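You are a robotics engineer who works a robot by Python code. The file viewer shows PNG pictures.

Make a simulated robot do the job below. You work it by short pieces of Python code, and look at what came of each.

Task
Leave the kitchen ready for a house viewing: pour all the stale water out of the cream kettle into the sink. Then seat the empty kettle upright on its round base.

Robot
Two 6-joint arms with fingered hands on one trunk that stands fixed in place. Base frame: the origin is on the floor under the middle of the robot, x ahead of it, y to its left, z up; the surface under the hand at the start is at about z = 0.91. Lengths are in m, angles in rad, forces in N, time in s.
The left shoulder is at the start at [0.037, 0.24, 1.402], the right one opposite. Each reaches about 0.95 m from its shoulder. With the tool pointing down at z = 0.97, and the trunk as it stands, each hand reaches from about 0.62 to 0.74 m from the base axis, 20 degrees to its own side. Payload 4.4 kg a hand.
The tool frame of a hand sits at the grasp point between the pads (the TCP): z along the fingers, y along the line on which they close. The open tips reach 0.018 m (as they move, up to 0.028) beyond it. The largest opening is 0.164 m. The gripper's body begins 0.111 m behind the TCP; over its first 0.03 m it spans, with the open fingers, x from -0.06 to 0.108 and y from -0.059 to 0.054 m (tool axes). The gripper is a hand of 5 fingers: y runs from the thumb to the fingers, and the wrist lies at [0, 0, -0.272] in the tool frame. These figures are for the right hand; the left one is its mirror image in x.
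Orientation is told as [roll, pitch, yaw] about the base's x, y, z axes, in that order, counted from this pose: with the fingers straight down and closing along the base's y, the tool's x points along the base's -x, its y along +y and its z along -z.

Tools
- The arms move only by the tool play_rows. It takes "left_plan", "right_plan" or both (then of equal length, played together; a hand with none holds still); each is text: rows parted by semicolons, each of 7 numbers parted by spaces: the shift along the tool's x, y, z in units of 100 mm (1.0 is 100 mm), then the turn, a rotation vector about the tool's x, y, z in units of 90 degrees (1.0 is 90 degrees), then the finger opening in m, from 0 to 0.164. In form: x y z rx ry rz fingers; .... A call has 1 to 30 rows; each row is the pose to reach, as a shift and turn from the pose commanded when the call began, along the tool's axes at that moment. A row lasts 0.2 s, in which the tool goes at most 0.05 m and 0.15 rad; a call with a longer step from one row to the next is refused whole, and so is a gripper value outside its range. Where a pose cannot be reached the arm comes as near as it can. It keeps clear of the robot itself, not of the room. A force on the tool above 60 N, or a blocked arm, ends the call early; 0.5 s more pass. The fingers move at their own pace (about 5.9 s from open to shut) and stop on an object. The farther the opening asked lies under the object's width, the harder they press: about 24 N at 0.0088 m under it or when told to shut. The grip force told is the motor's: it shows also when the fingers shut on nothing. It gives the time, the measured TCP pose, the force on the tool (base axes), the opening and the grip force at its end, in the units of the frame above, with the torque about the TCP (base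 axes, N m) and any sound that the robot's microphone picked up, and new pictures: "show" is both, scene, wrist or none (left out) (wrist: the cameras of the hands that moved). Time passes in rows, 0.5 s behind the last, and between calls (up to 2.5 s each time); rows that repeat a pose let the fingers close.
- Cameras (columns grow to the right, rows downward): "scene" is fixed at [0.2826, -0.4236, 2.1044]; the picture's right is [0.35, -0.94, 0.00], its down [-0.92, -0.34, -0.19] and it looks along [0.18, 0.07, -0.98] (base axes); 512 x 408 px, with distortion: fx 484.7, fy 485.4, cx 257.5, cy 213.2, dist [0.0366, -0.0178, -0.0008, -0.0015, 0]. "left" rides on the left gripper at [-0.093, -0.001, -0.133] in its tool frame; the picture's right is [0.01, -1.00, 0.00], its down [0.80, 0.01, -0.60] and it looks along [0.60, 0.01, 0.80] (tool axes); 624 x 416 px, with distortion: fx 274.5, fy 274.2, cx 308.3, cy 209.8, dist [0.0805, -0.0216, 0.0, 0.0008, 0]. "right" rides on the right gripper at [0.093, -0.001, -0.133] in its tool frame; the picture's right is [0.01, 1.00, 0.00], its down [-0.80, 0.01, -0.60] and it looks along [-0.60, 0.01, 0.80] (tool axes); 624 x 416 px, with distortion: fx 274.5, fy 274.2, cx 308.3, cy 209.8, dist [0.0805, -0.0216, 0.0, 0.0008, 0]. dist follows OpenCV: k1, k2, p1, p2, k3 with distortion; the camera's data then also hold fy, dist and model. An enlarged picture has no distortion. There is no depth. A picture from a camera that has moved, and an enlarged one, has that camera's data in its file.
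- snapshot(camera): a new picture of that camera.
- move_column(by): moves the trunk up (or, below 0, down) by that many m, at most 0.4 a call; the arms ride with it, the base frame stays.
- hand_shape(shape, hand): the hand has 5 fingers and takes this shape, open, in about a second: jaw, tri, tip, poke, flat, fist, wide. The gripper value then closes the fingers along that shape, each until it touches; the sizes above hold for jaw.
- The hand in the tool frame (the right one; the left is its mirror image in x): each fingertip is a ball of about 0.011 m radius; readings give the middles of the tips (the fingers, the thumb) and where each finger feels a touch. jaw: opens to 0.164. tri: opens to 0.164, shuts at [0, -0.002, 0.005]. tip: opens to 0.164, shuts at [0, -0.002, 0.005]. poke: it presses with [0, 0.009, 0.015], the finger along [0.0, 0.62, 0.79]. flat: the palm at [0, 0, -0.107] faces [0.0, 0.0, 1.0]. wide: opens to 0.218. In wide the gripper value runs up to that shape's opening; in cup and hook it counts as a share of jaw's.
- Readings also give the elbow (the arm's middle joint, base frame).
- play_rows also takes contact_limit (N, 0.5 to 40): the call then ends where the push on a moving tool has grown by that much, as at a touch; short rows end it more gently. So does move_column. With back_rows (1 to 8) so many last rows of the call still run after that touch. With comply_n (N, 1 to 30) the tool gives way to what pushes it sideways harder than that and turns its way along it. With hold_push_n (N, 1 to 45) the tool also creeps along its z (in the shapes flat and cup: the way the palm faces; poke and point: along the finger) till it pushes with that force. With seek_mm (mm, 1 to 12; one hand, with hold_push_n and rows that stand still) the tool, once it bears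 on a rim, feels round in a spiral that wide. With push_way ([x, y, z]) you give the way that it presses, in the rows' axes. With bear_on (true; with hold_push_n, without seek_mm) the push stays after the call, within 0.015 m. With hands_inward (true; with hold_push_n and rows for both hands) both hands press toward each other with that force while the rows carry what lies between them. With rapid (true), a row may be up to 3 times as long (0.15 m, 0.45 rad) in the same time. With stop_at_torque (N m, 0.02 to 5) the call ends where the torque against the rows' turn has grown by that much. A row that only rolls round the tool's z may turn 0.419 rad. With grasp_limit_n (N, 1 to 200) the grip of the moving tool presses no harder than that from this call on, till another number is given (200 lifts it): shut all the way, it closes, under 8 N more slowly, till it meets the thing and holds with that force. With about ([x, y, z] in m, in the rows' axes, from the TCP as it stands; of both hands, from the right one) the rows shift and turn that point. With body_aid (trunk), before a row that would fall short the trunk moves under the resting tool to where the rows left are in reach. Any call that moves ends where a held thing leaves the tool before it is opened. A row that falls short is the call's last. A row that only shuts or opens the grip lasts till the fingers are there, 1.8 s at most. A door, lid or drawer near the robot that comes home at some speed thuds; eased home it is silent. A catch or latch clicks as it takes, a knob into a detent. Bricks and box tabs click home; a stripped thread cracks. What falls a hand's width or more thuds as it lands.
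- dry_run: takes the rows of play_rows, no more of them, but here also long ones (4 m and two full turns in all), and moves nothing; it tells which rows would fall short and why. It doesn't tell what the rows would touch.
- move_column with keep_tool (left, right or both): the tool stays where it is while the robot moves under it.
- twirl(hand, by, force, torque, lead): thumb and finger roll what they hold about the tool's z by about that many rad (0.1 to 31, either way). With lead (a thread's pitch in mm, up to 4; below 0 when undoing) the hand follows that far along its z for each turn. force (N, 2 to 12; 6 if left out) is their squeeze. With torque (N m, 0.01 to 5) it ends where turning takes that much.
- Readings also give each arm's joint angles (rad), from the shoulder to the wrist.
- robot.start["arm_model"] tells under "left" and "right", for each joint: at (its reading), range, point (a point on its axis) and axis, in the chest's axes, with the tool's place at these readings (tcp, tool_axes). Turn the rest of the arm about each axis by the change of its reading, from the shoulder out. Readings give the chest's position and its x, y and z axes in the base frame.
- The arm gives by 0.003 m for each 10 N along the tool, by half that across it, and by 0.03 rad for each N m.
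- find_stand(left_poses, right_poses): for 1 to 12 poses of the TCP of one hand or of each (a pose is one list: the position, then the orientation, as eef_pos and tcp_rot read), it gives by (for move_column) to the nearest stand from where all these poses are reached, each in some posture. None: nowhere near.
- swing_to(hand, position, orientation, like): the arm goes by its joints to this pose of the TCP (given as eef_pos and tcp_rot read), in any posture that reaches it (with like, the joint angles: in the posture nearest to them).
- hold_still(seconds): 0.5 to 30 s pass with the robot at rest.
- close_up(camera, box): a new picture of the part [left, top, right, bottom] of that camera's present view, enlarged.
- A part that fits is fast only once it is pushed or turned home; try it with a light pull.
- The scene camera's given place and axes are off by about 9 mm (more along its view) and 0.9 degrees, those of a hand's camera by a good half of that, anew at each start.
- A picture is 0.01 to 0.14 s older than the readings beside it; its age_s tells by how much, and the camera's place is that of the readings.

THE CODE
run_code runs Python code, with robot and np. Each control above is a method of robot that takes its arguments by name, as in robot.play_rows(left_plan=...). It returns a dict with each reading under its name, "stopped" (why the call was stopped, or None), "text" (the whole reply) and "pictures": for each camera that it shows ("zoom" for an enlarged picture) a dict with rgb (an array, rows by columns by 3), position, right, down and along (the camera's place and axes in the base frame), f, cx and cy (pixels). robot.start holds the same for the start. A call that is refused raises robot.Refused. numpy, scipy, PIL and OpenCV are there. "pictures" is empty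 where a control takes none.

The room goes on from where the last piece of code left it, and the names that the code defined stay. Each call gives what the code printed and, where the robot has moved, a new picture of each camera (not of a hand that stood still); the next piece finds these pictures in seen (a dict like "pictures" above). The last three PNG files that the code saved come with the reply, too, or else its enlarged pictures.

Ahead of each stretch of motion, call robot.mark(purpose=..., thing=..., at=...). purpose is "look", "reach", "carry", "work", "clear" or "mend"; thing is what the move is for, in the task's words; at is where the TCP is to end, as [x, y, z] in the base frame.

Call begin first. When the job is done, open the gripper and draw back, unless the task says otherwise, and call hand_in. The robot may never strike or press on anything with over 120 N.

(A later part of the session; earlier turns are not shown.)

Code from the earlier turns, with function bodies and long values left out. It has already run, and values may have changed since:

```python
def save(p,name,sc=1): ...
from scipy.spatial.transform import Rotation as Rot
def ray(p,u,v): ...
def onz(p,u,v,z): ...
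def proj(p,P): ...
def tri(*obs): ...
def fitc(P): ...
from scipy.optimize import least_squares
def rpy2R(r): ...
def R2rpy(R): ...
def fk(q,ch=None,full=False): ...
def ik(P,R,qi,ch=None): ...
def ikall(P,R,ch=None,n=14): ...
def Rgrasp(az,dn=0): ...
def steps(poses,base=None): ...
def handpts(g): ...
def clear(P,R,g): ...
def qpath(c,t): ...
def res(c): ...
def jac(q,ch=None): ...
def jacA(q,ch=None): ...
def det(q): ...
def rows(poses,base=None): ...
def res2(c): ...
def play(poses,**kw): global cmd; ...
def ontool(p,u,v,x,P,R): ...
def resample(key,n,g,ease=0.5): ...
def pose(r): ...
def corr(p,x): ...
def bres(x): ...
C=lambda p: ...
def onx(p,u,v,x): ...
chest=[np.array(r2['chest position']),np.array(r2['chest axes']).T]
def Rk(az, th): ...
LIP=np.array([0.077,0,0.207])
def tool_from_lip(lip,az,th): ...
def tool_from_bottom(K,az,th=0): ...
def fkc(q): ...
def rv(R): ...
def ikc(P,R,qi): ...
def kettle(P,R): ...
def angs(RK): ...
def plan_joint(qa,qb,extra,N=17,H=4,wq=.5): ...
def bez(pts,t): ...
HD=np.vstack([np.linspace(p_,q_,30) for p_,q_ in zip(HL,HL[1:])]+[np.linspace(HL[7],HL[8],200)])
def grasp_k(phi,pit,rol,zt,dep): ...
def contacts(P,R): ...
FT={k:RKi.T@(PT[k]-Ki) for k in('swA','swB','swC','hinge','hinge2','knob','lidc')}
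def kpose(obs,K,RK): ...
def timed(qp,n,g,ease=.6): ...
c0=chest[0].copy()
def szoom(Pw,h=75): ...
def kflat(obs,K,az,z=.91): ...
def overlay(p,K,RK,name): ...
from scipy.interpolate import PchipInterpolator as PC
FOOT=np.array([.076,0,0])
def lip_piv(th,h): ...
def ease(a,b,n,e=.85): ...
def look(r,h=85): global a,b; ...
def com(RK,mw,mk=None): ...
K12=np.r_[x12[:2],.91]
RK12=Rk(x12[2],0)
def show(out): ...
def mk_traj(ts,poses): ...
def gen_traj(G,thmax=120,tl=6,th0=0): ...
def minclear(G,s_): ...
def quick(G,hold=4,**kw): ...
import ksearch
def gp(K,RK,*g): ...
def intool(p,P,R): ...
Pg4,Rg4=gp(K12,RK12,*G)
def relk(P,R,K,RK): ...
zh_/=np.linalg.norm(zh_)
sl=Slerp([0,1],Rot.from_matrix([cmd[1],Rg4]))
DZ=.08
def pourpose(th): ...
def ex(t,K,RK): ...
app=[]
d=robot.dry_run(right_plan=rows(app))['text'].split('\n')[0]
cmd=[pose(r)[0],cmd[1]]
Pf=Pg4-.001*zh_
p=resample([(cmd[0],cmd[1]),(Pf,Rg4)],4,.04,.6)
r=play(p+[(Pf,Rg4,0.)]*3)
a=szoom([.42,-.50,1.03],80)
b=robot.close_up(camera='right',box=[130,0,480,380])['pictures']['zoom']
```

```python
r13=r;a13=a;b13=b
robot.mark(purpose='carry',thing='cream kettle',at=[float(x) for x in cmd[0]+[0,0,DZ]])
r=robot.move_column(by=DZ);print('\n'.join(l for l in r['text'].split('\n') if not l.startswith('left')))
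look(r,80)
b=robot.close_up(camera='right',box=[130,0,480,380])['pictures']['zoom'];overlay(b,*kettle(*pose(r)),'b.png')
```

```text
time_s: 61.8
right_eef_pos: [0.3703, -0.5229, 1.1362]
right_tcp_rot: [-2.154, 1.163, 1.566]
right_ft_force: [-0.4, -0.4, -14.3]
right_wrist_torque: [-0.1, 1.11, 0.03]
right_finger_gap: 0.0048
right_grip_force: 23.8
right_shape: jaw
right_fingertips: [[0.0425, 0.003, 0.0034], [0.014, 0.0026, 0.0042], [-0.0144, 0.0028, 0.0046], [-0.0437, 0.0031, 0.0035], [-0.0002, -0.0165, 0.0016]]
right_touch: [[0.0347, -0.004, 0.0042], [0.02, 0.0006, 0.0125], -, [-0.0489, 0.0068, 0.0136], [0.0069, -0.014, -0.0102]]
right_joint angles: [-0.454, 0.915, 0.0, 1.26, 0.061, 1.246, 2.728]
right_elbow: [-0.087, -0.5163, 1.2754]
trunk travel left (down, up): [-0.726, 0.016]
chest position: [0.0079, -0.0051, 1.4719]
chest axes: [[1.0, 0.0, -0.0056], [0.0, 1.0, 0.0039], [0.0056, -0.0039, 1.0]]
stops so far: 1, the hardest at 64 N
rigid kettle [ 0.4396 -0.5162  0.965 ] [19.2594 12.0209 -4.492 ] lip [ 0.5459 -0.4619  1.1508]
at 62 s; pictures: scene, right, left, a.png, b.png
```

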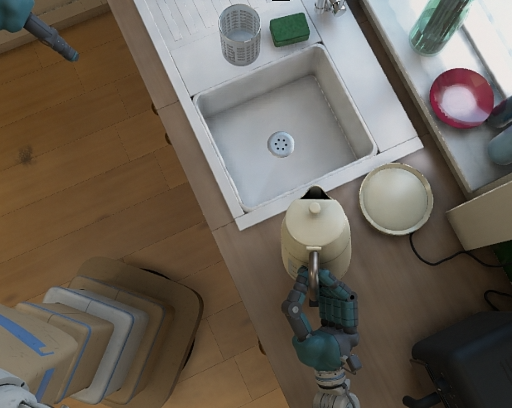

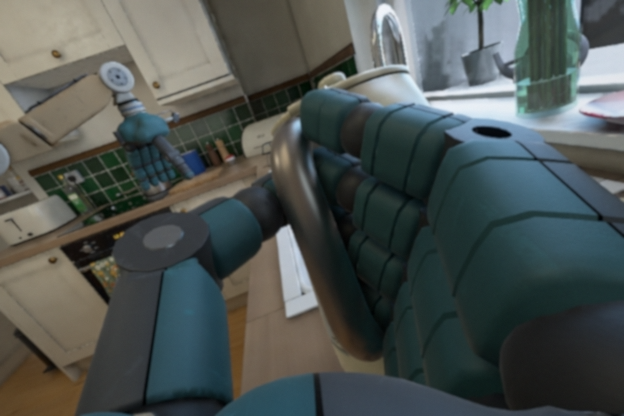

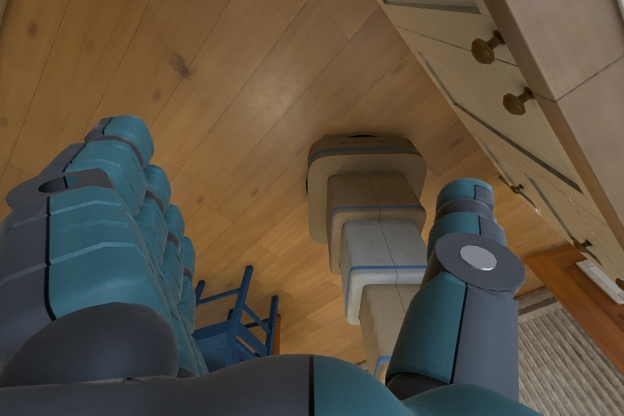

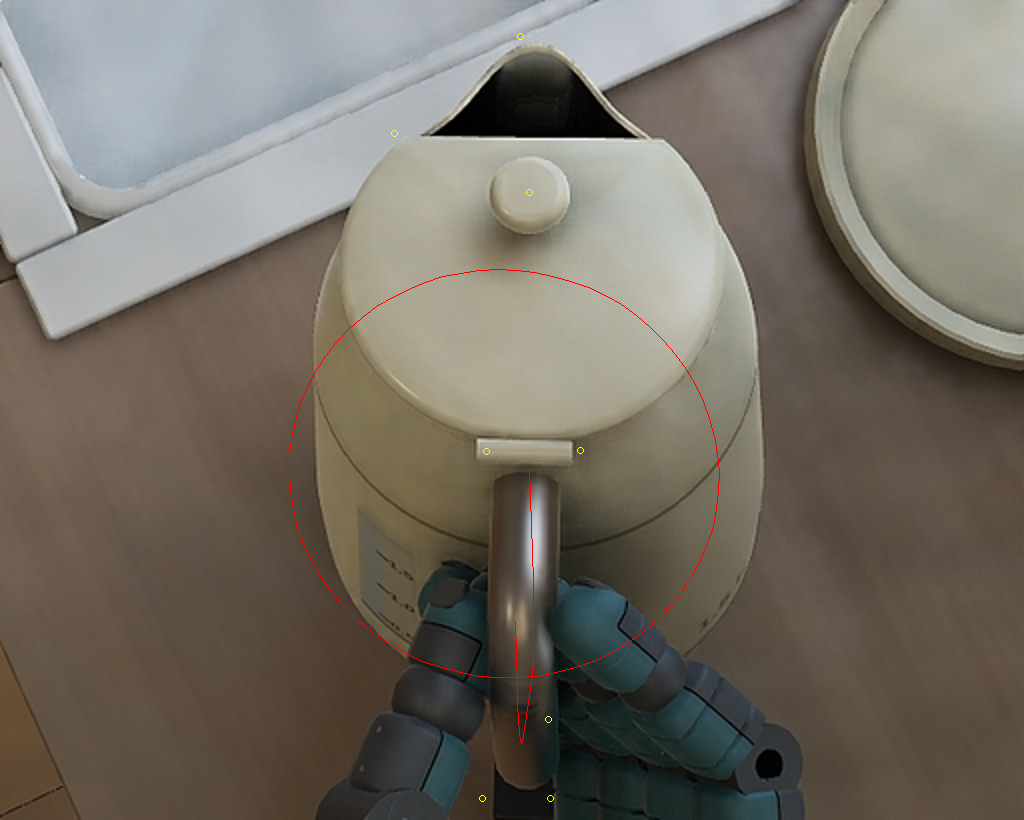

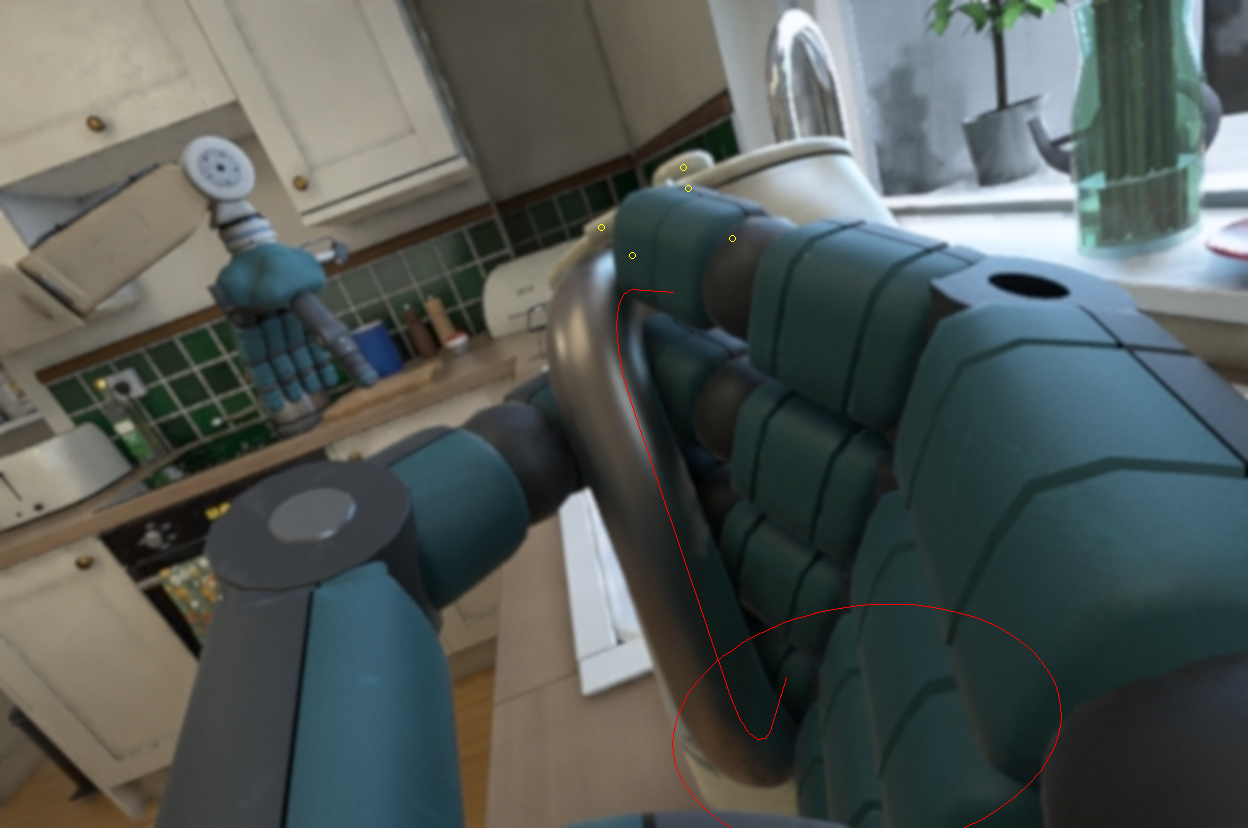

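```python
r14=r;a14=a;b14=b
UU=np.linspace(.006,.205,80);RU=np.interp(UU,[0,.145,.207],[.0805,.0715,.059])
def kpose2(obs,sil,hs,K,RK,wz=.004):
    def f(x):
        R=Rot.from_rotvec(x[3:]).as_matrix()@RK;o=[];Kx=K+x[:3]
        for k,p,u,v in obs:
            c,d=ray(C(p),u/2,v/2);e=Kx+R@FT[k]-c;o+=list((e-d*(e@d))/.001)
        for lst,pts,rad in((sil,np.c_[0*UU,0*UU,UU],RU),(hs,HD,.011)):
            for p,u,v in lst:
                c,d=ray(C(p),u/2,v/2);e=Kx+pts@R.T-c;o.append((np.linalg.norm(e-np.outer(e@d,d),axis=1)-rad).min()/.001)
        g_=np.array([-.122,0,.14]);o+=list((Kx+R@g_-K-RK@g_)/wz)
        return o
    so_=least_squares(f,np.zeros(6),x_scale=[.001]*3+[.01]*3);x=so_.x
    return K+x[:3],Rot.from_rotvec(x[3:]).as_matrix()@RK,so_.cost
def relinfo(P,R,K,RK): show([dict(t=0,K=K,RK=RK,P=P,R=R,s=0,F=0,mw=0,con='')])
K14,RK14,c=kpose2([('hinge2',a,478,451),('hinge',a,571,452),('knob',a,531,195),('lidc',a,403,137),('spout',a,536,46),('knob',b,684,172)],[(a,317,470),(a,763,470),(a,350,595),(a,730,605)],[(b,549,340),(b,612,560),(b,688,720),(b,765,784)],*kettle(*pose(r)))
print(K14,angs(RK14),c);relinfo(*pose(r),K14,RK14);overlay(a,K14,RK14,'a.png');overlay(b,K14,RK14,'b.png')
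chest=[np.array([c0[0],c0[1],c0[2]+DZ]),chest[1]]
cmd=[cmd[0]+[0,0,DZ],cmd[1]];Pm,Rm=pose(r);print(Pm-cmd[0],rv(Rm@cmd[1].T))
Rtk=Rm.T@RK14;Ptk=Rm.T@(K14-Pm)
q=np.array([.2,.6,0,2.2,.3,-1.3,2.4]);QP={}
for th in(50,60,70,80,90,100,110,118,125):
    P,R=pourpose(th);q,e=ikc(P,R,q);QP[th]=q;print(th,P,q.round(2),round(e,4),det(q).round(4))
qa,_=ikc(*cmd,r['right_joint angles']);al=angs(kettle(*cmd)[1])
def ex(t,K,RK):
    a=np.radians(angs(RK));low=K[2]-.077*np.hypot(RK[2,0],RK[2,1])
    return [(a[2]-np.radians(al[2])*(1-t))*3,(a[1]-np.radians(al[1]+(50-al[1])*t**2.2))*2,max(.945+.022*min(t*4,1)-low,0)*40]
qp=plan_joint(qa,QP[50],ex,H=5)
for t in np.linspace(0,1,9):
    q=qp(t);P,R=fkc(q);K,RK=kettle(P,R);print(q.round(2),K,angs(RK).round(1),K+RK@LIP)
cc=timed(qp,22,0.,.7);print(steps(cc).max(0))
for dy in(-.045,-.03,-.015,0,.015,.03):
    t_=[(P,Rot.from_euler('z',dy).as_matrix()@R,g) for P,R,g in cc]
    print(dy,robot.dry_run(right_plan=rows(t_+[(*pourpose(th),0.) for th in(60,70,80,90,100,110,118)]))['text'].split('\n')[0][:200])
```

```text
[ 0.4357 -0.5318  0.9676] [15.9939 13.845  -8.7327] 7.333707758874145
 0.0 tilt  16.3 side  -8.5 | phi  24.0 u_z  28.1 u_y -22.2 bar [-11.   4. -32.] s 0.0 F 0 mw 0.00 
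[ 0.0019  0.0006 -0.002 ] [-0.0004  0.028  -0.0027]
50 [ 0.5464 -0.3598  1.2092] [-0.17  0.77  0.    2.27  0.3  -0.8   2.71] 0.0 -0.0115
60 [ 0.5629 -0.3523  1.2034] [-0.    0.74  0.    2.25  0.42 -1.1   2.68] 0.0 -0.0152
70 [ 0.5813 -0.3464  1.1915] [ 0.16  0.66  0.    2.16  0.48 -1.36  2.66] 0.0 -0.0206
80 [ 0.5998 -0.3435  1.1702] [ 0.31  0.59  0.    2.01  0.49 -1.55  2.65] 0.0 -0.0277
90 [ 0.6179 -0.3432  1.153 ] [ 0.44  0.54  0.    1.83  0.51 -1.68  2.67] 0.0 -0.0358
100 [ 0.6345 -0.347   1.141 ] [ 0.58  0.53  0.    1.6   0.55 -1.77  2.7 ] 0.0 -0.0436
110 [ 0.6488 -0.3556  1.1344] [ 0.71  0.54  0.    1.33  0.62 -1.82  2.7 ] 0.0 -0.049
118 [ 0.656  -0.3638  1.1295] [ 0.83  0.55  0.    1.08  0.66 -1.83  2.68] 0.0 -0.0486
125 [ 0.661  -0.3714  1.124 ] [ 0.95  0.56  0.    0.8   0.67 -1.82  2.62] 0.0 -0.0407
[-0.43  0.9   0.    1.22  0.06  1.29  2.72] [ 0.4386 -0.5321  0.9714] [16.1 12.3 -9.2] [ 0.5436 -0.4676  1.1547]
[-0.45  0.89  0.    1.37  0.1   1.12  2.69] [ 0.4623 -0.5098  0.9803] [13.5 12.8 -8. ] [ 0.5725 -0.4534  1.1632]
[-0.46  0.88  0.    1.5   0.13  0.94  2.67] [ 0.4835 -0.488   0.9878] [11.1 14.1 -6.8] [ 0.6012 -0.4398  1.1683]
[-0.46  0.86  0.    1.64  0.15  0.75  2.64] [ 0.5001 -0.4664  0.9929] [ 8.5 16.7 -5.7] [ 0.6286 -0.4263  1.168 ]
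[-0.46  0.85  0.    1.77  0.18  0.52  2.63] [ 0.5119 -0.4445  0.9969] [ 6.  20.7 -4.6] [ 0.6542 -0.4129  1.1628]
[-0.43  0.84  0.    1.9   0.19  0.27  2.64] [ 0.5197 -0.4227  1.0015] [ 3.6 25.8 -3.4] [ 0.6779 -0.4006  1.1539]
[-0.39  0.83  0.    2.04  0.21 -0.03  2.66] [ 0.5188 -0.4005  1.0084] [ 0.6 32.5 -2.3] [ 0.6947 -0.3904  1.1416]
[-0.31  0.81  0.    2.17  0.24 -0.39  2.69] [ 0.5102 -0.3792  1.0192] [-3.6 40.6 -1.1] [ 0.7032 -0.3871  1.1262]
[-0.17  0.77  0.    2.27  0.3  -0.8   2.71] [ 0.494  -0.356   1.0359] [-8. 50. -0.] [ 0.7   -0.385  1.11 ]
[0.0222 0.0718]
-0.045 right hand would fall short: row 13, 14, 15, 16, 17, 18, 19, 20, 21, 22, 23, 24, 25, 26, 27, 28, 29 (row 13: the arm can't take that pose from this posture; short by 0.011 m and 0.052 rad; another pos
-0.03 every row is in reach
-0.015 every row is in reach
0 every row is in reach
0.015 right hand would fall short: row 13, 14 (row 13: joint 6 at its end (1 is at the shoulder); short by 0.006 m and 0.017 rad; another posture of the arm reaches the last pose; with body_aid the robot lo
0.03 right hand would fall short: row 13, 14, 15 (row 13: joint 6 at its end (1 is at the shoulder); short by 0.007 m and 0.035 rad; another posture of the arm reaches the last pose; with body_aid the robo
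at 62 s; pictures: scene, a.png, b.png
```

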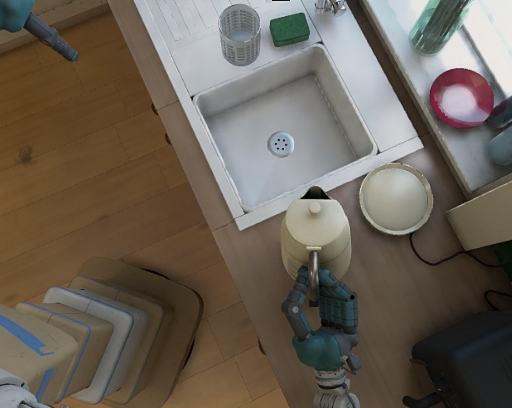

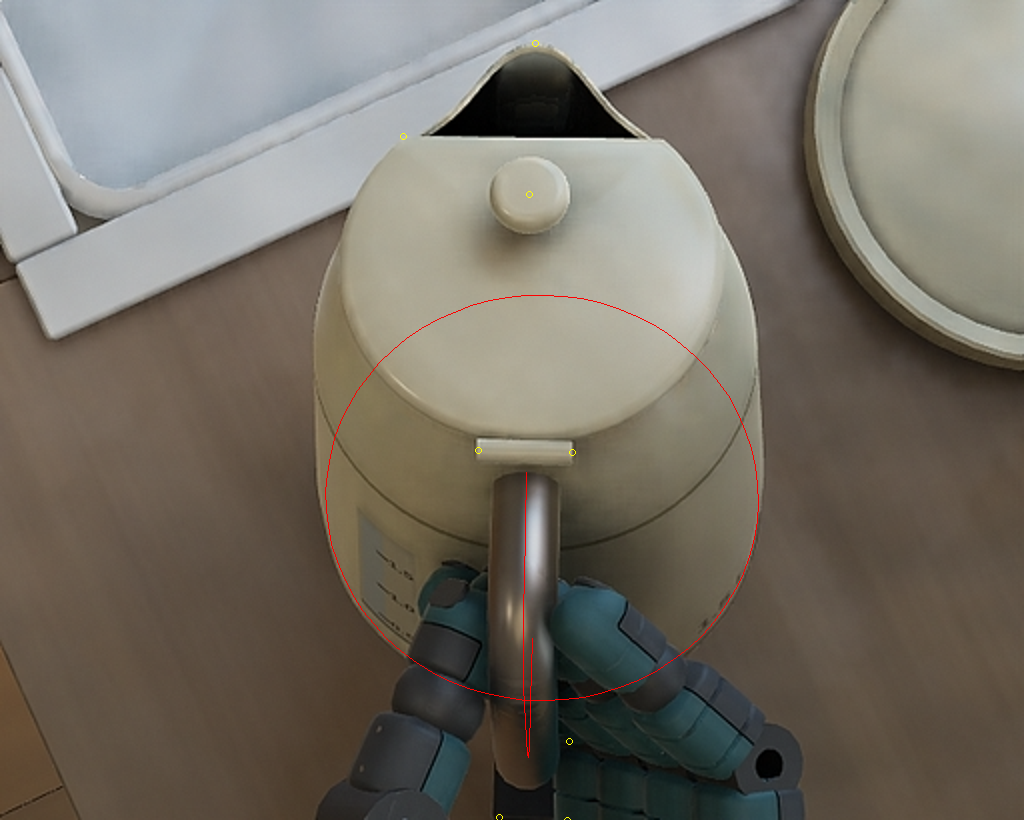

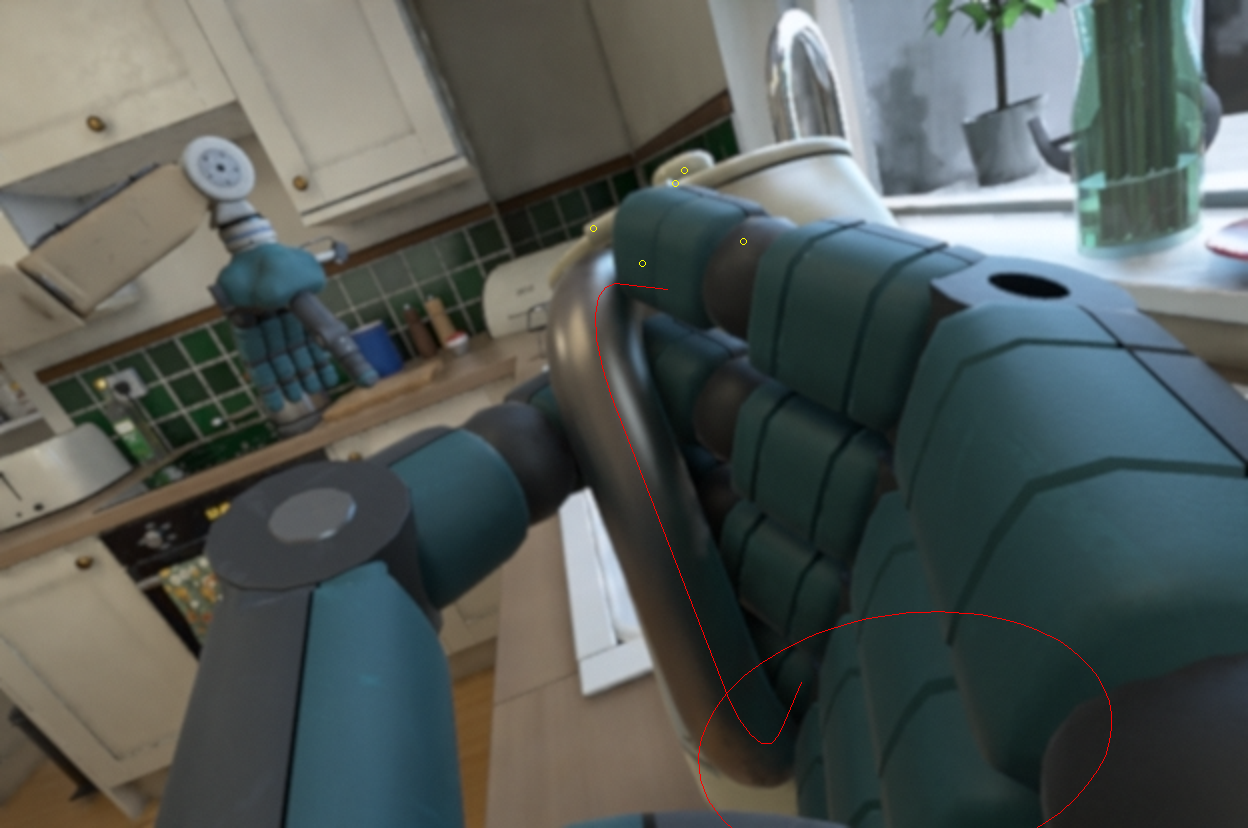

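```python
robot.mark(purpose='carry',thing='cream kettle',at=[float(x) for x in cc[-1][0]])
r=play(cc)
def look(r,h=90):
    global a,b
    K,RK=kettle(*pose(r));print('rigid kettle',K,angs(RK),'lip',K+RK@LIP)
    a=szoom(K+RK@[-.0,0,.12],h);overlay(a,K,RK,'a.png')
    b=robot.close_up(camera='right',box=[130,0,480,380])['pictures']['zoom'];overlay(b,K,RK,'b.png')
look(r)
```

```text
time_s: 67.0
right_eef_pos: [0.5492, -0.3584, 1.2084]
right_tcp_rot: [-0.991, 0.873, 2.094]
right_ft_force: [0.2, 0.4, -13.6]
right_wrist_torque: [0.02, -0.05, -0.02]
right_finger_gap: 0.005
right_grip_force: 24.4
right_shape: jaw
right_fingertips: [[0.0425, 0.003, 0.0034], [0.014, 0.0026, 0.0042], [-0.0144, 0.0028, 0.0046], [-0.0437, 0.0031, 0.0035], [-0.0002, -0.0165, 0.0016]]
right_touch: [[0.0346, -0.0037, 0.0048], [0.02, 0.0007, 0.0125], [-0.0145, 0.0125, -0.0263], [-0.0494, 0.0048, 0.0167], [0.0065, -0.013, -0.0102]]
right_joint angles: [-0.171, 0.763, 0.0, 2.281, 0.288, -0.799, 2.707]
right_elbow: [-0.0073, -0.4858, 1.2178]
right joints allow a turn about the tool's z of: [0.175, -5.585]
trunk travel left (down, up): [-0.726, 0.016]
chest position: [0.0101, -0.0032, 1.473]
chest axes: [[1.0, 0.0, -0.0069], [0.0, 1.0, 0.0023], [0.0069, -0.0023, 1.0]]
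stops so far: 1, the hardest at 64 N
stopped None cmd [ 0.5464 -0.3598  1.2092] rot err [-0.0014 -0.0072  0.0021]
rigid kettle [ 0.498  -0.355   1.0347] [-7.9055 49.58   -0.0326] lip [ 0.7036 -0.3834  1.1103]
at 67 s; pictures: scene, right, a.png, b.png
```

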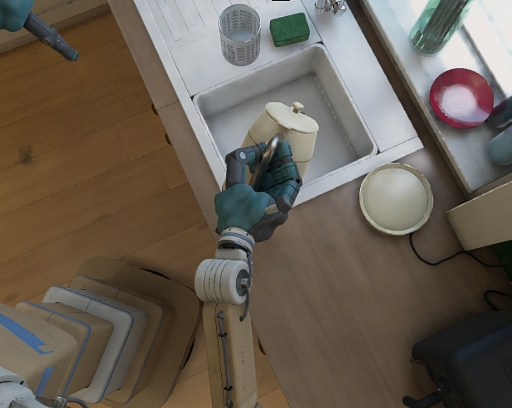

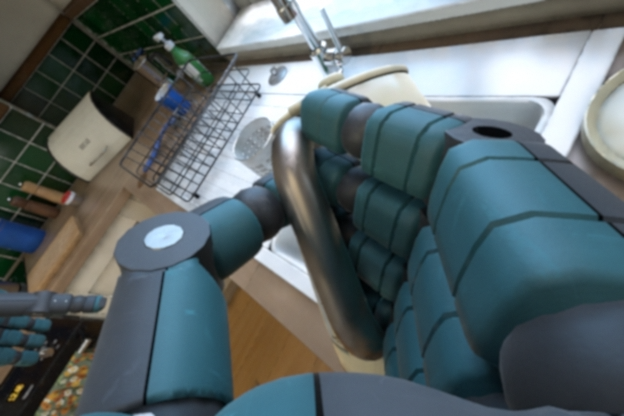

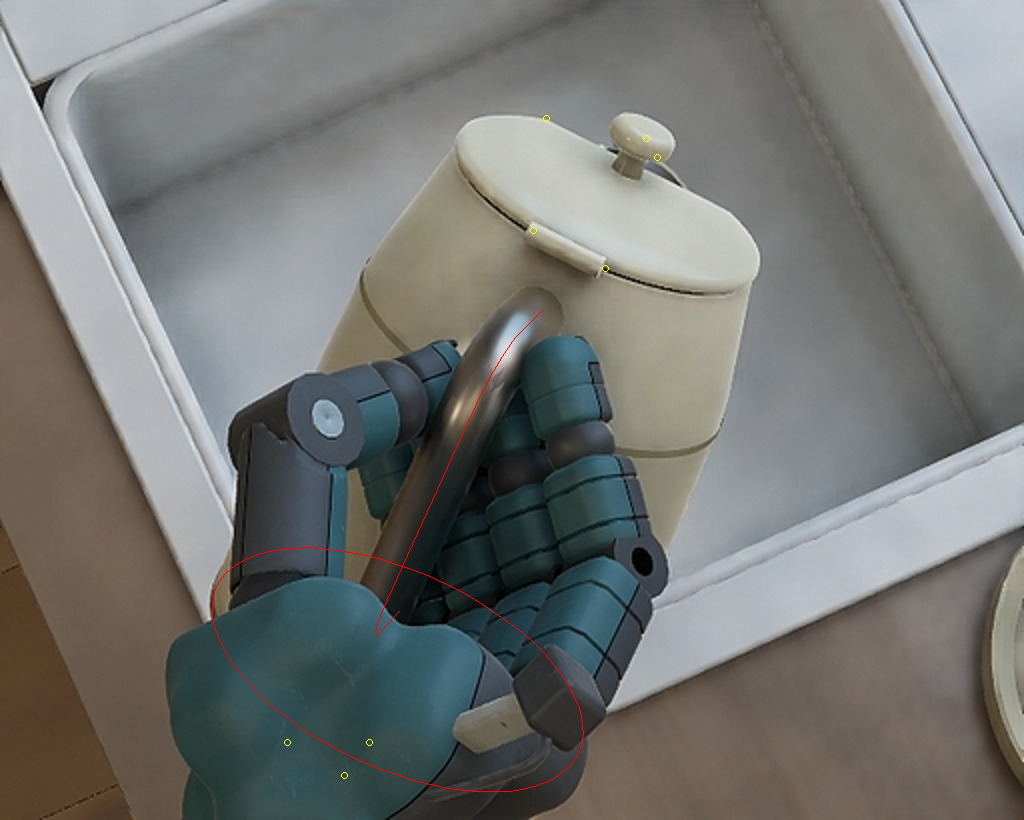

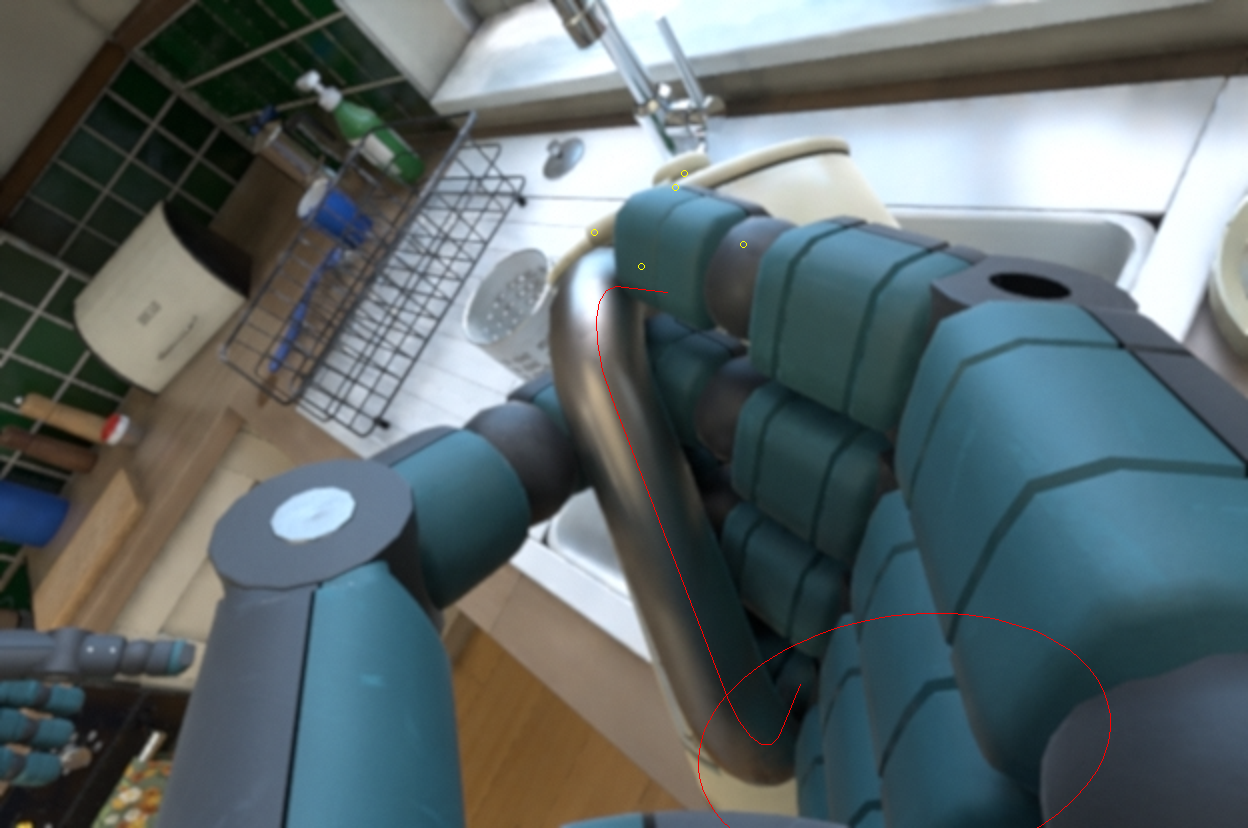

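```python
w_=np.r_[.5,1.1,1.6,[1.9]*5,1.7,1.5,1.3,1.1,[1.0]*16,.7,.4];ths=50+np.cumsum(w_)/w_.sum()*35
p=[(*pourpose(th),0.) for th in ths]
d=robot.dry_run(right_plan=rows(p))['text'].split('\n')[0];print(d)
robot.mark(purpose='work',thing='cream kettle',at=[float(x) for x in pourpose(116)[0]])
if 'every row' in d:
    r=play(p);look(r,110)
```

```text
every row is in reach
time_s: 73.3
right_eef_pos: [0.6103, -0.3417, 1.1627]
right_tcp_rot: [-0.474, 0.405, 2.243]
right_ft_force: [-0.1, 0.5, -15.3]
right_wrist_torque: [-0.37, -0.78, 0.03]
right_finger_gap: 0.0042
right_grip_force: 24.0
right_shape: jaw
right_fingertips: [[0.0427, 0.0039, 0.0038], [0.014, 0.0045, 0.0043], [-0.0141, 0.0045, 0.0037], [-0.0431, 0.0046, 0.0046], [-0.0001, -0.0159, 0.0003]]
right_touch: [[0.0367, -0.0018, 0.0059], [0.018, -0.003, 0.0022], [-0.0138, 0.0129, -0.0226], [-0.0455, 0.026, -0.038], [0.0055, -0.012, -0.0116]]
right_joint angles: [0.374, 0.567, 0.0, 1.941, 0.508, -1.632, 2.665]
right_elbow: [0.1841, -0.4183, 1.21]
right joints allow a turn about the tool's z of: [0.349, -5.585]
trunk travel left (down, up): [-0.726, 0.016]
chest position: [0.0127, -0.0033, 1.4727]
chest axes: [[1.0, 0.0, -0.0083], [0.0, 1.0, 0.0019], [0.0083, -0.0019, 1.0]]
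stops so far: 1, the hardest at 64 N
stopped None cmd [ 0.6089 -0.343   1.1606] rot err [ 0.004  -0.002  -0.0002]
rigid kettle [ 0.4739 -0.3011  1.0507] [-14.9841  84.9567   2.8607] lip [ 0.6767 -0.366   0.9922]
at 75 s; pictures: scene, right, a.png, b.png
```

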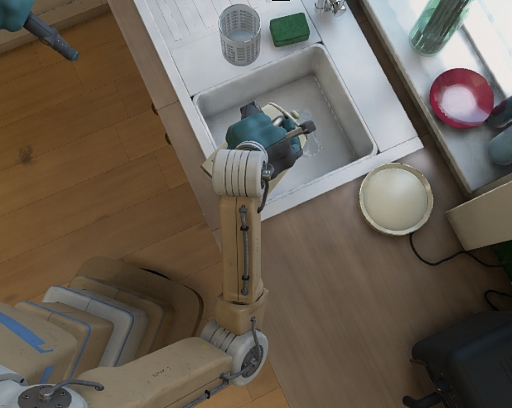

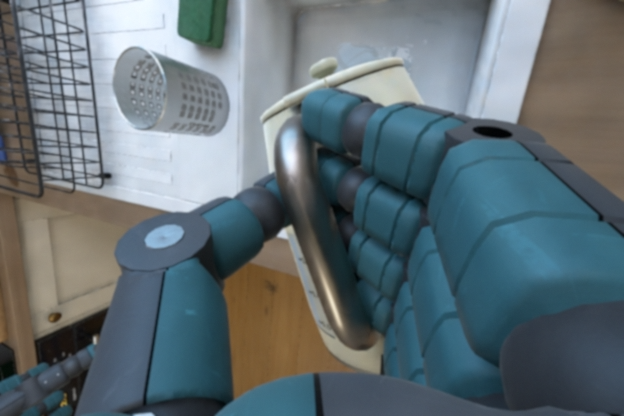

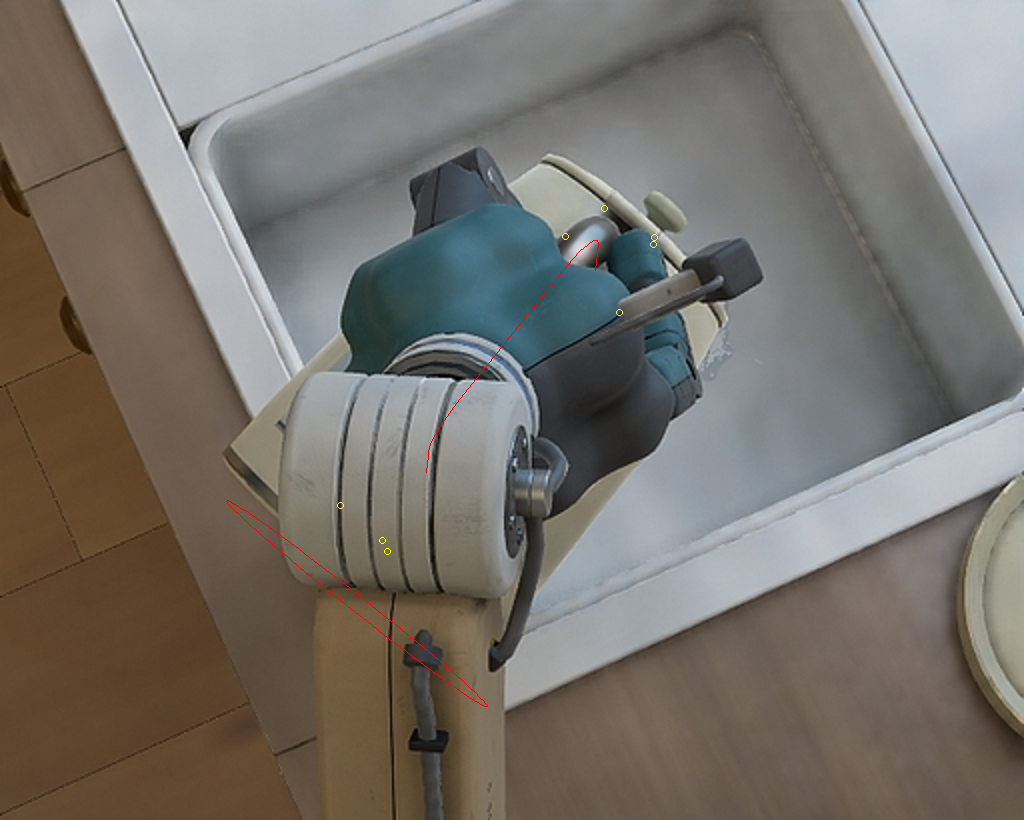

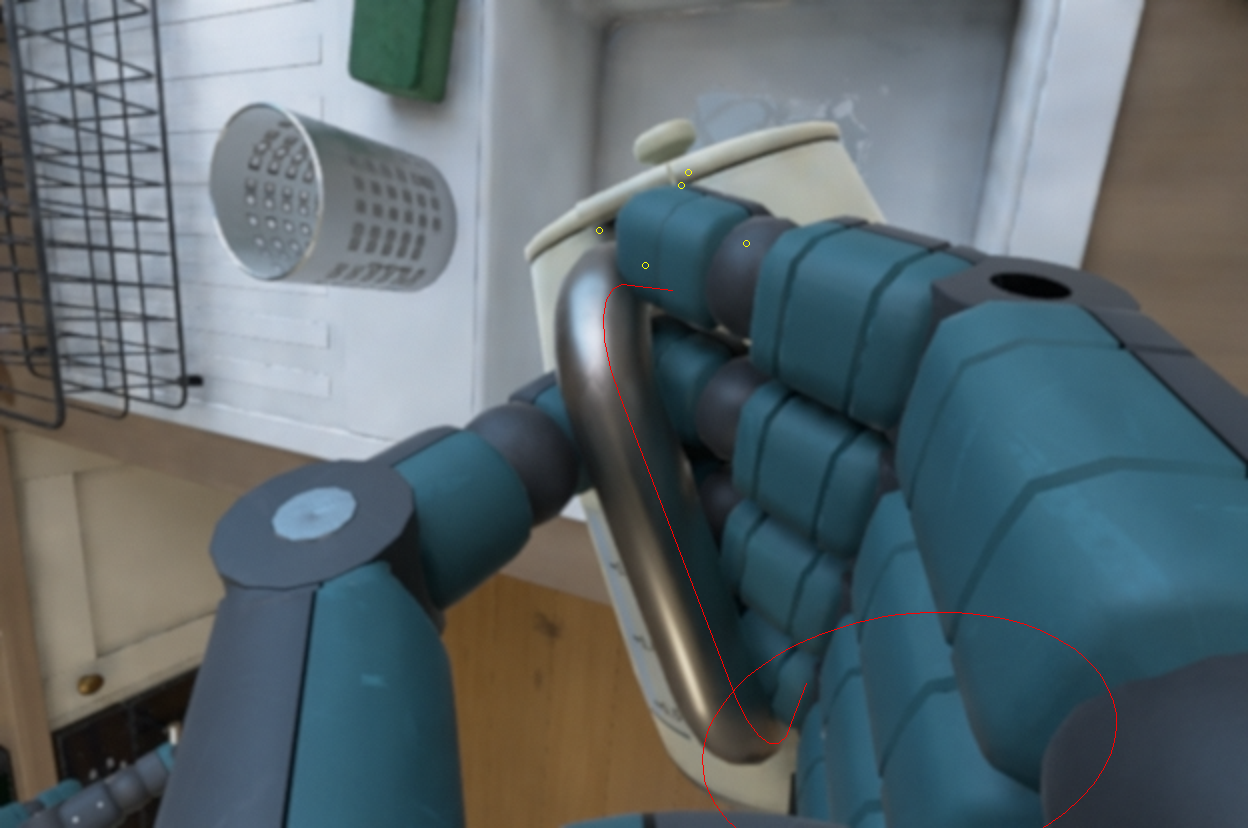

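```python
r15=r;a15=a;b15=b
K15,RK15,c=kpose2([('hinge2',a,618,196),('knob',a,667,208),('knob',b,665,136),('hinge2',b,583,213),('hinge',b,668,174)],[(a,290,390),(a,580,540),(a,520,180),(b,535,290),(b,870,195),(b,630,635)],[(b,556,330),(b,612,550),(b,684,710),(b,745,764)],*kettle(*pose(r)))
print(K15,angs(RK15),c,'lip',K15+RK15@LIP,'foot',K15+RK15@FOOT);relinfo(*pose(r),K15,RK15);overlay(a,K15,RK15,'a.png');overlay(b,K15,RK15,'b.png')
Pm,Rm=pose(r);Rtk14,Ptk14=Rtk,Ptk
Rtk=Rm.T@RK15;Ptk=Rm.T@(K15-Pm)
for az in(-20,-30,-40):
  for lx,ly in((.60,-.335),(.62,-.345),(.645,-.355)):
    out=[]
    for th in(95,105,115,122):
        P,R=tool_from_lip([lx,ly,0.955],az,th);q,e=ikc(P,R,[.8,.6,0,1.2,.6,-1.9,2.2]);out.append('%d: q4 %.2f q6 %.2f q7 %.2f e %.3f'%(th,q[3],q[5],q[6],e))
    print(az,lx,' | '.join(out))
```

```text
[ 0.4935 -0.2886  1.0351] [-4.6088 78.3655 17.2113] 14.842654181056012 lip [ 0.6971 -0.3664  0.9996] foot [ 0.5087 -0.2898  0.9607]
 0.0 tilt  78.9 side   3.4 | phi  18.4 u_z  21.2 u_y -20.8 bar [-15.   3. -29.] s 0.0 F 0 mw 0.00 
-20 0.6 95: q4 1.86 q6 -1.89 q7 2.66 e 0.000 | 105: q4 1.56 q6 -1.95 q7 2.61 e 0.000 | 115: q4 1.16 q6 -1.97 q7 2.49 e 0.000 | 122: q4 0.74 q6 -1.92 q7 2.35 e 0.000
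-20 0.62 95: q4 1.78 q6 -1.86 q7 2.63 e 0.000 | 105: q4 1.46 q6 -1.92 q7 2.56 e 0.000 | 115: q4 1.02 q6 -1.92 q7 2.43 e 0.000 | 122: q4 0.43 q6 -1.80 q7 2.24 e 0.000
-20 0.645 95: q4 1.67 q6 -1.82 q7 2.59 e 0.000 | 105: q4 1.33 q6 -1.87 q7 2.50 e 0.000 | 115: q4 0.80 q6 -1.84 q7 2.34 e 0.000 | 122: q4 0.18 q6 -1.66 q7 2.16 e 0.016
-30 0.6 95: q4 1.87 q6 -1.94 q7 2.80 e 0.000 | 105: q4 1.59 q6 -1.96 q7 2.78 e 0.000 | 115: q4 1.21 q6 -1.96 q7 2.68 e 0.000 | 122: q4 0.84 q6 -1.92 q7 2.55 e 0.000
-30 0.62 95: q4 1.79 q6 -1.90 q7 2.78 e 0.000 | 105: q4 1.49 q6 -1.92 q7 2.74 e 0.000 | 115: q4 1.08 q6 -1.91 q7 2.61 e 0.000 | 122: q4 0.60 q6 -1.83 q7 2.45 e 0.000
-30 0.645 95: q4 1.69 q6 -1.86 q7 2.74 e 0.000 | 105: q4 1.36 q6 -1.88 q7 2.68 e 0.000 | 115: q4 0.88 q6 -1.84 q7 2.53 e 0.000 | 122: q4 0.18 q6 -1.64 q7 2.31 e 0.008
-40 0.6 95: q4 1.87 q6 -1.98 q7 2.93 e 0.000 | 105: q4 1.61 q6 -1.97 q7 2.95 e 0.000 | 115: q4 1.26 q6 -1.94 q7 2.86 e 0.000 | 122: q4 0.94 q6 -1.91 q7 2.75 e 0.000
-40 0.62 95: q4 1.79 q6 -1.94 q7 2.91 e 0.000 | 105: q4 1.51 q6 -1.93 q7 2.91 e 0.000 | 115: q4 1.14 q6 -1.90 q7 2.80 e 0.000 | 122: q4 0.75 q6 -1.85 q7 2.66 e 0.000
-40 0.645 95: q4 1.68 q6 -1.89 q7 2.89 e 0.000 | 105: q4 1.38 q6 -1.88 q7 2.86 e 0.000 | 115: q4 0.96 q6 -1.84 q7 2.73 e 0.000 | 122: q4 0.31 q6 -1.68 q7 2.50 e 0.000
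at 75 s; pictures: a.png, b.png
```

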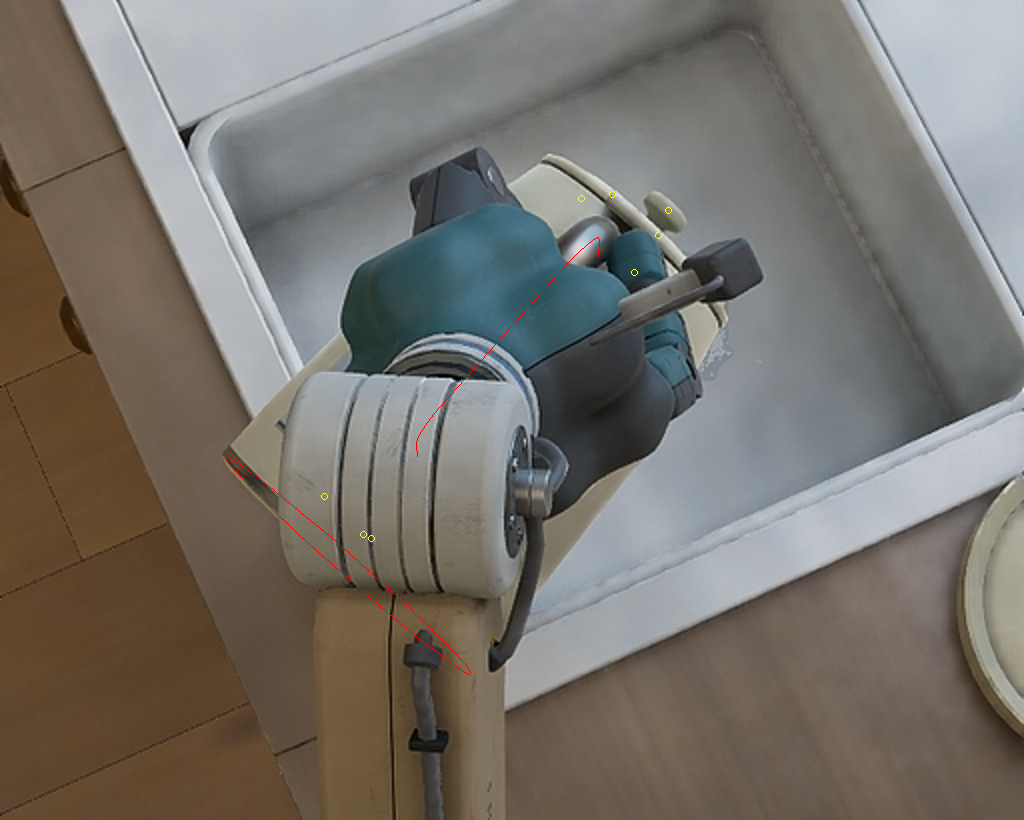

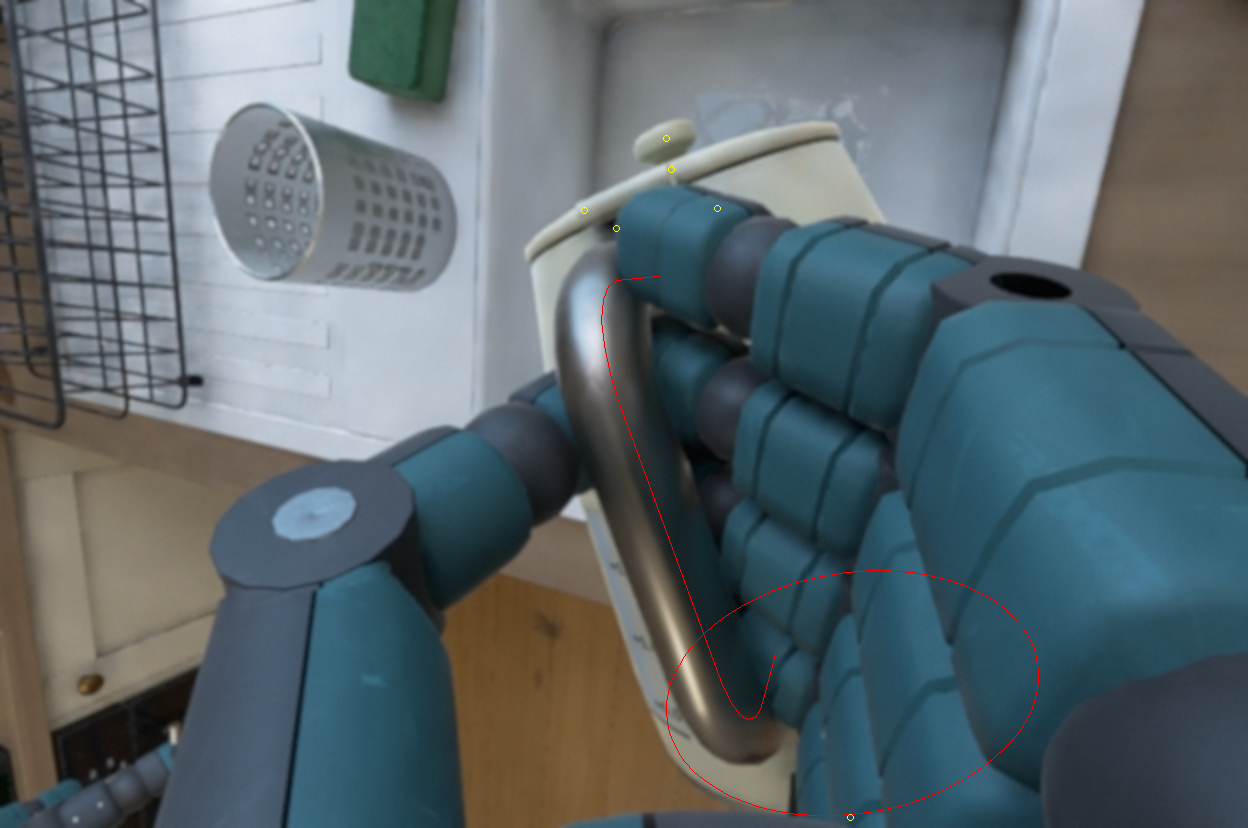

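```python
Kc,RKc=kettle(*cmd);th0=np.degrees(np.arccos(RKc[2,2]));azc=np.degrees(np.arctan2(RKc[1,2],RKc[0,2]));lip0=Kc+RKc@LIP
spin=rv(Rk(azc,th0).T@RKc);print(th0,azc,np.degrees(spin))
azf2=PC([th0,100,120,125],[azc,-26,-32,-34]);lipf2=PC([th0,90,100,110,120,125],np.array([lip0,[.682,-.364,.972],[.665,-.36,.96],[.645,-.354,.955],[.622,-.346,.953],[.605,-.34,.953]]))
def pourpose2(th):
    RK=Rk(float(azf2(th)),th)@Rot.from_rotvec(spin*max(1-(th-th0)/20,0)).as_matrix();K=lipf2(th)-RK@LIP;R=RK@Rtk.T;return K-R@Ptk,R
p1=[(*pourpose2(th),0.) for th in th0+np.cumsum(np.linspace(.5,1,30))/np.linspace(.5,1,30).sum()*(102-th0)]
p2=[(*pourpose2(th),0.) for th in ease(102,120,13,.5)];p2+=[p2[-1]]*8
d=robot.dry_run(right_plan=rows(p1[1::2]+p2[:13]))['text'].split('\n')[0];print(d)
if 'every row' in d:
    r=play(p1)
    if r['stopped'] is None: r=play(p2)
    look(r,110)
```

```text
78.91135145245703 -22.09741712899615 [0.     0.     3.2281]
every row is in reach
time_s: 84.7
right_eef_pos: [0.6485, -0.3471, 1.1457]
right_tcp_rot: [-0.232, 0.076, 2.229]
right_ft_force: [-0.7, 0.1, -10.8]
right_wrist_torque: [-0.47, -0.81, -0.01]
right_finger_gap: 0.0041
right_grip_force: 24.1
right_shape: jaw
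right_fingertips: [[0.0432, 0.0022, 0.0044], [0.0143, 0.0027, 0.0036], [-0.0138, 0.0032, 0.0042], [-0.0428, 0.0032, 0.0041], [0.0002, -0.0155, 0.0009]]
right_touch: [[0.0364, -0.0032, 0.0044], -, [-0.0154, 0.011, -0.023], [-0.0436, 0.0219, -0.0339], [0.0052, -0.0128, -0.0112]]
right_joint angles: [0.705, 0.538, 0.0, 1.407, 0.611, -1.855, 2.63]
right_elbow: [0.2783, -0.3902, 1.2752]
right joints allow a turn about the tool's z of: [0.349, -5.585]
trunk travel left (down, up): [-0.726, 0.016]
chest position: [0.0138, -0.0015, 1.4728]
chest axes: [[1.0, 0.0, -0.0089], [0.0, 1.0, 0.0016], [0.0089, -0.0016, 1.0]]
stops so far: 1, the hardest at 64 N
stopped None cmd [ 0.6452 -0.3499  1.1442] rot err [ 0.0018 -0.005   0.0015]
time_s: 89.7
right_eef_pos: [0.6579, -0.3662, 1.1376]
right_tcp_rot: [-0.089, -0.207, 2.121]
right_ft_force: [-0.3, 0.7, -9.9]
right_mean force: [-0.04, 0.16, -10.59]
right_wrist_torque: [-0.61, 0.15, 0.05]
right_finger_gap: 0.0022
right_grip_force: 23.8
right_shape: jaw
right_fingertips: [[0.043, 0.0044, 0.0046], [0.0138, 0.0046, 0.0037], [-0.0149, 0.0035, 0.0051], [-0.0429, 0.0034, 0.0049], [0.0002, -0.0155, 0.0009]]
right_touch: [[0.0451, -0.0023, 0.0061], -, -, [-0.0442, -0.0045, 0.0011], [-0.0031, -0.0185, -0.0202]]
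right_joint angles: [0.963, 0.562, 0.0, 0.822, 0.688, -1.881, 2.56]
right_elbow: [0.3333, -0.3772, 1.349]
right joints allow a turn about the tool's z of: [0.349, -5.411]
trunk travel left (down, up): [-0.726, 0.016]
chest position: [0.0142, -0.0025, 1.4732]
chest axes: [[1.0, 0.0, -0.0093], [0.0, 1.0, 0.0016], [0.0093, -0.0016, 1.0]]
stops so far: 1, the hardest at 64 N
stopped None cmd [ 0.6563 -0.3663  1.1351] rot err [-0.0008 -0.0009 -0.0012]
rigid kettle [ 0.5044 -0.2712  1.1255] [ 147.9488   60.0659 -179.9792] lip [ 0.6238 -0.346   0.9554]
at 91 s; pictures: scene, right, a.png, b.png
```

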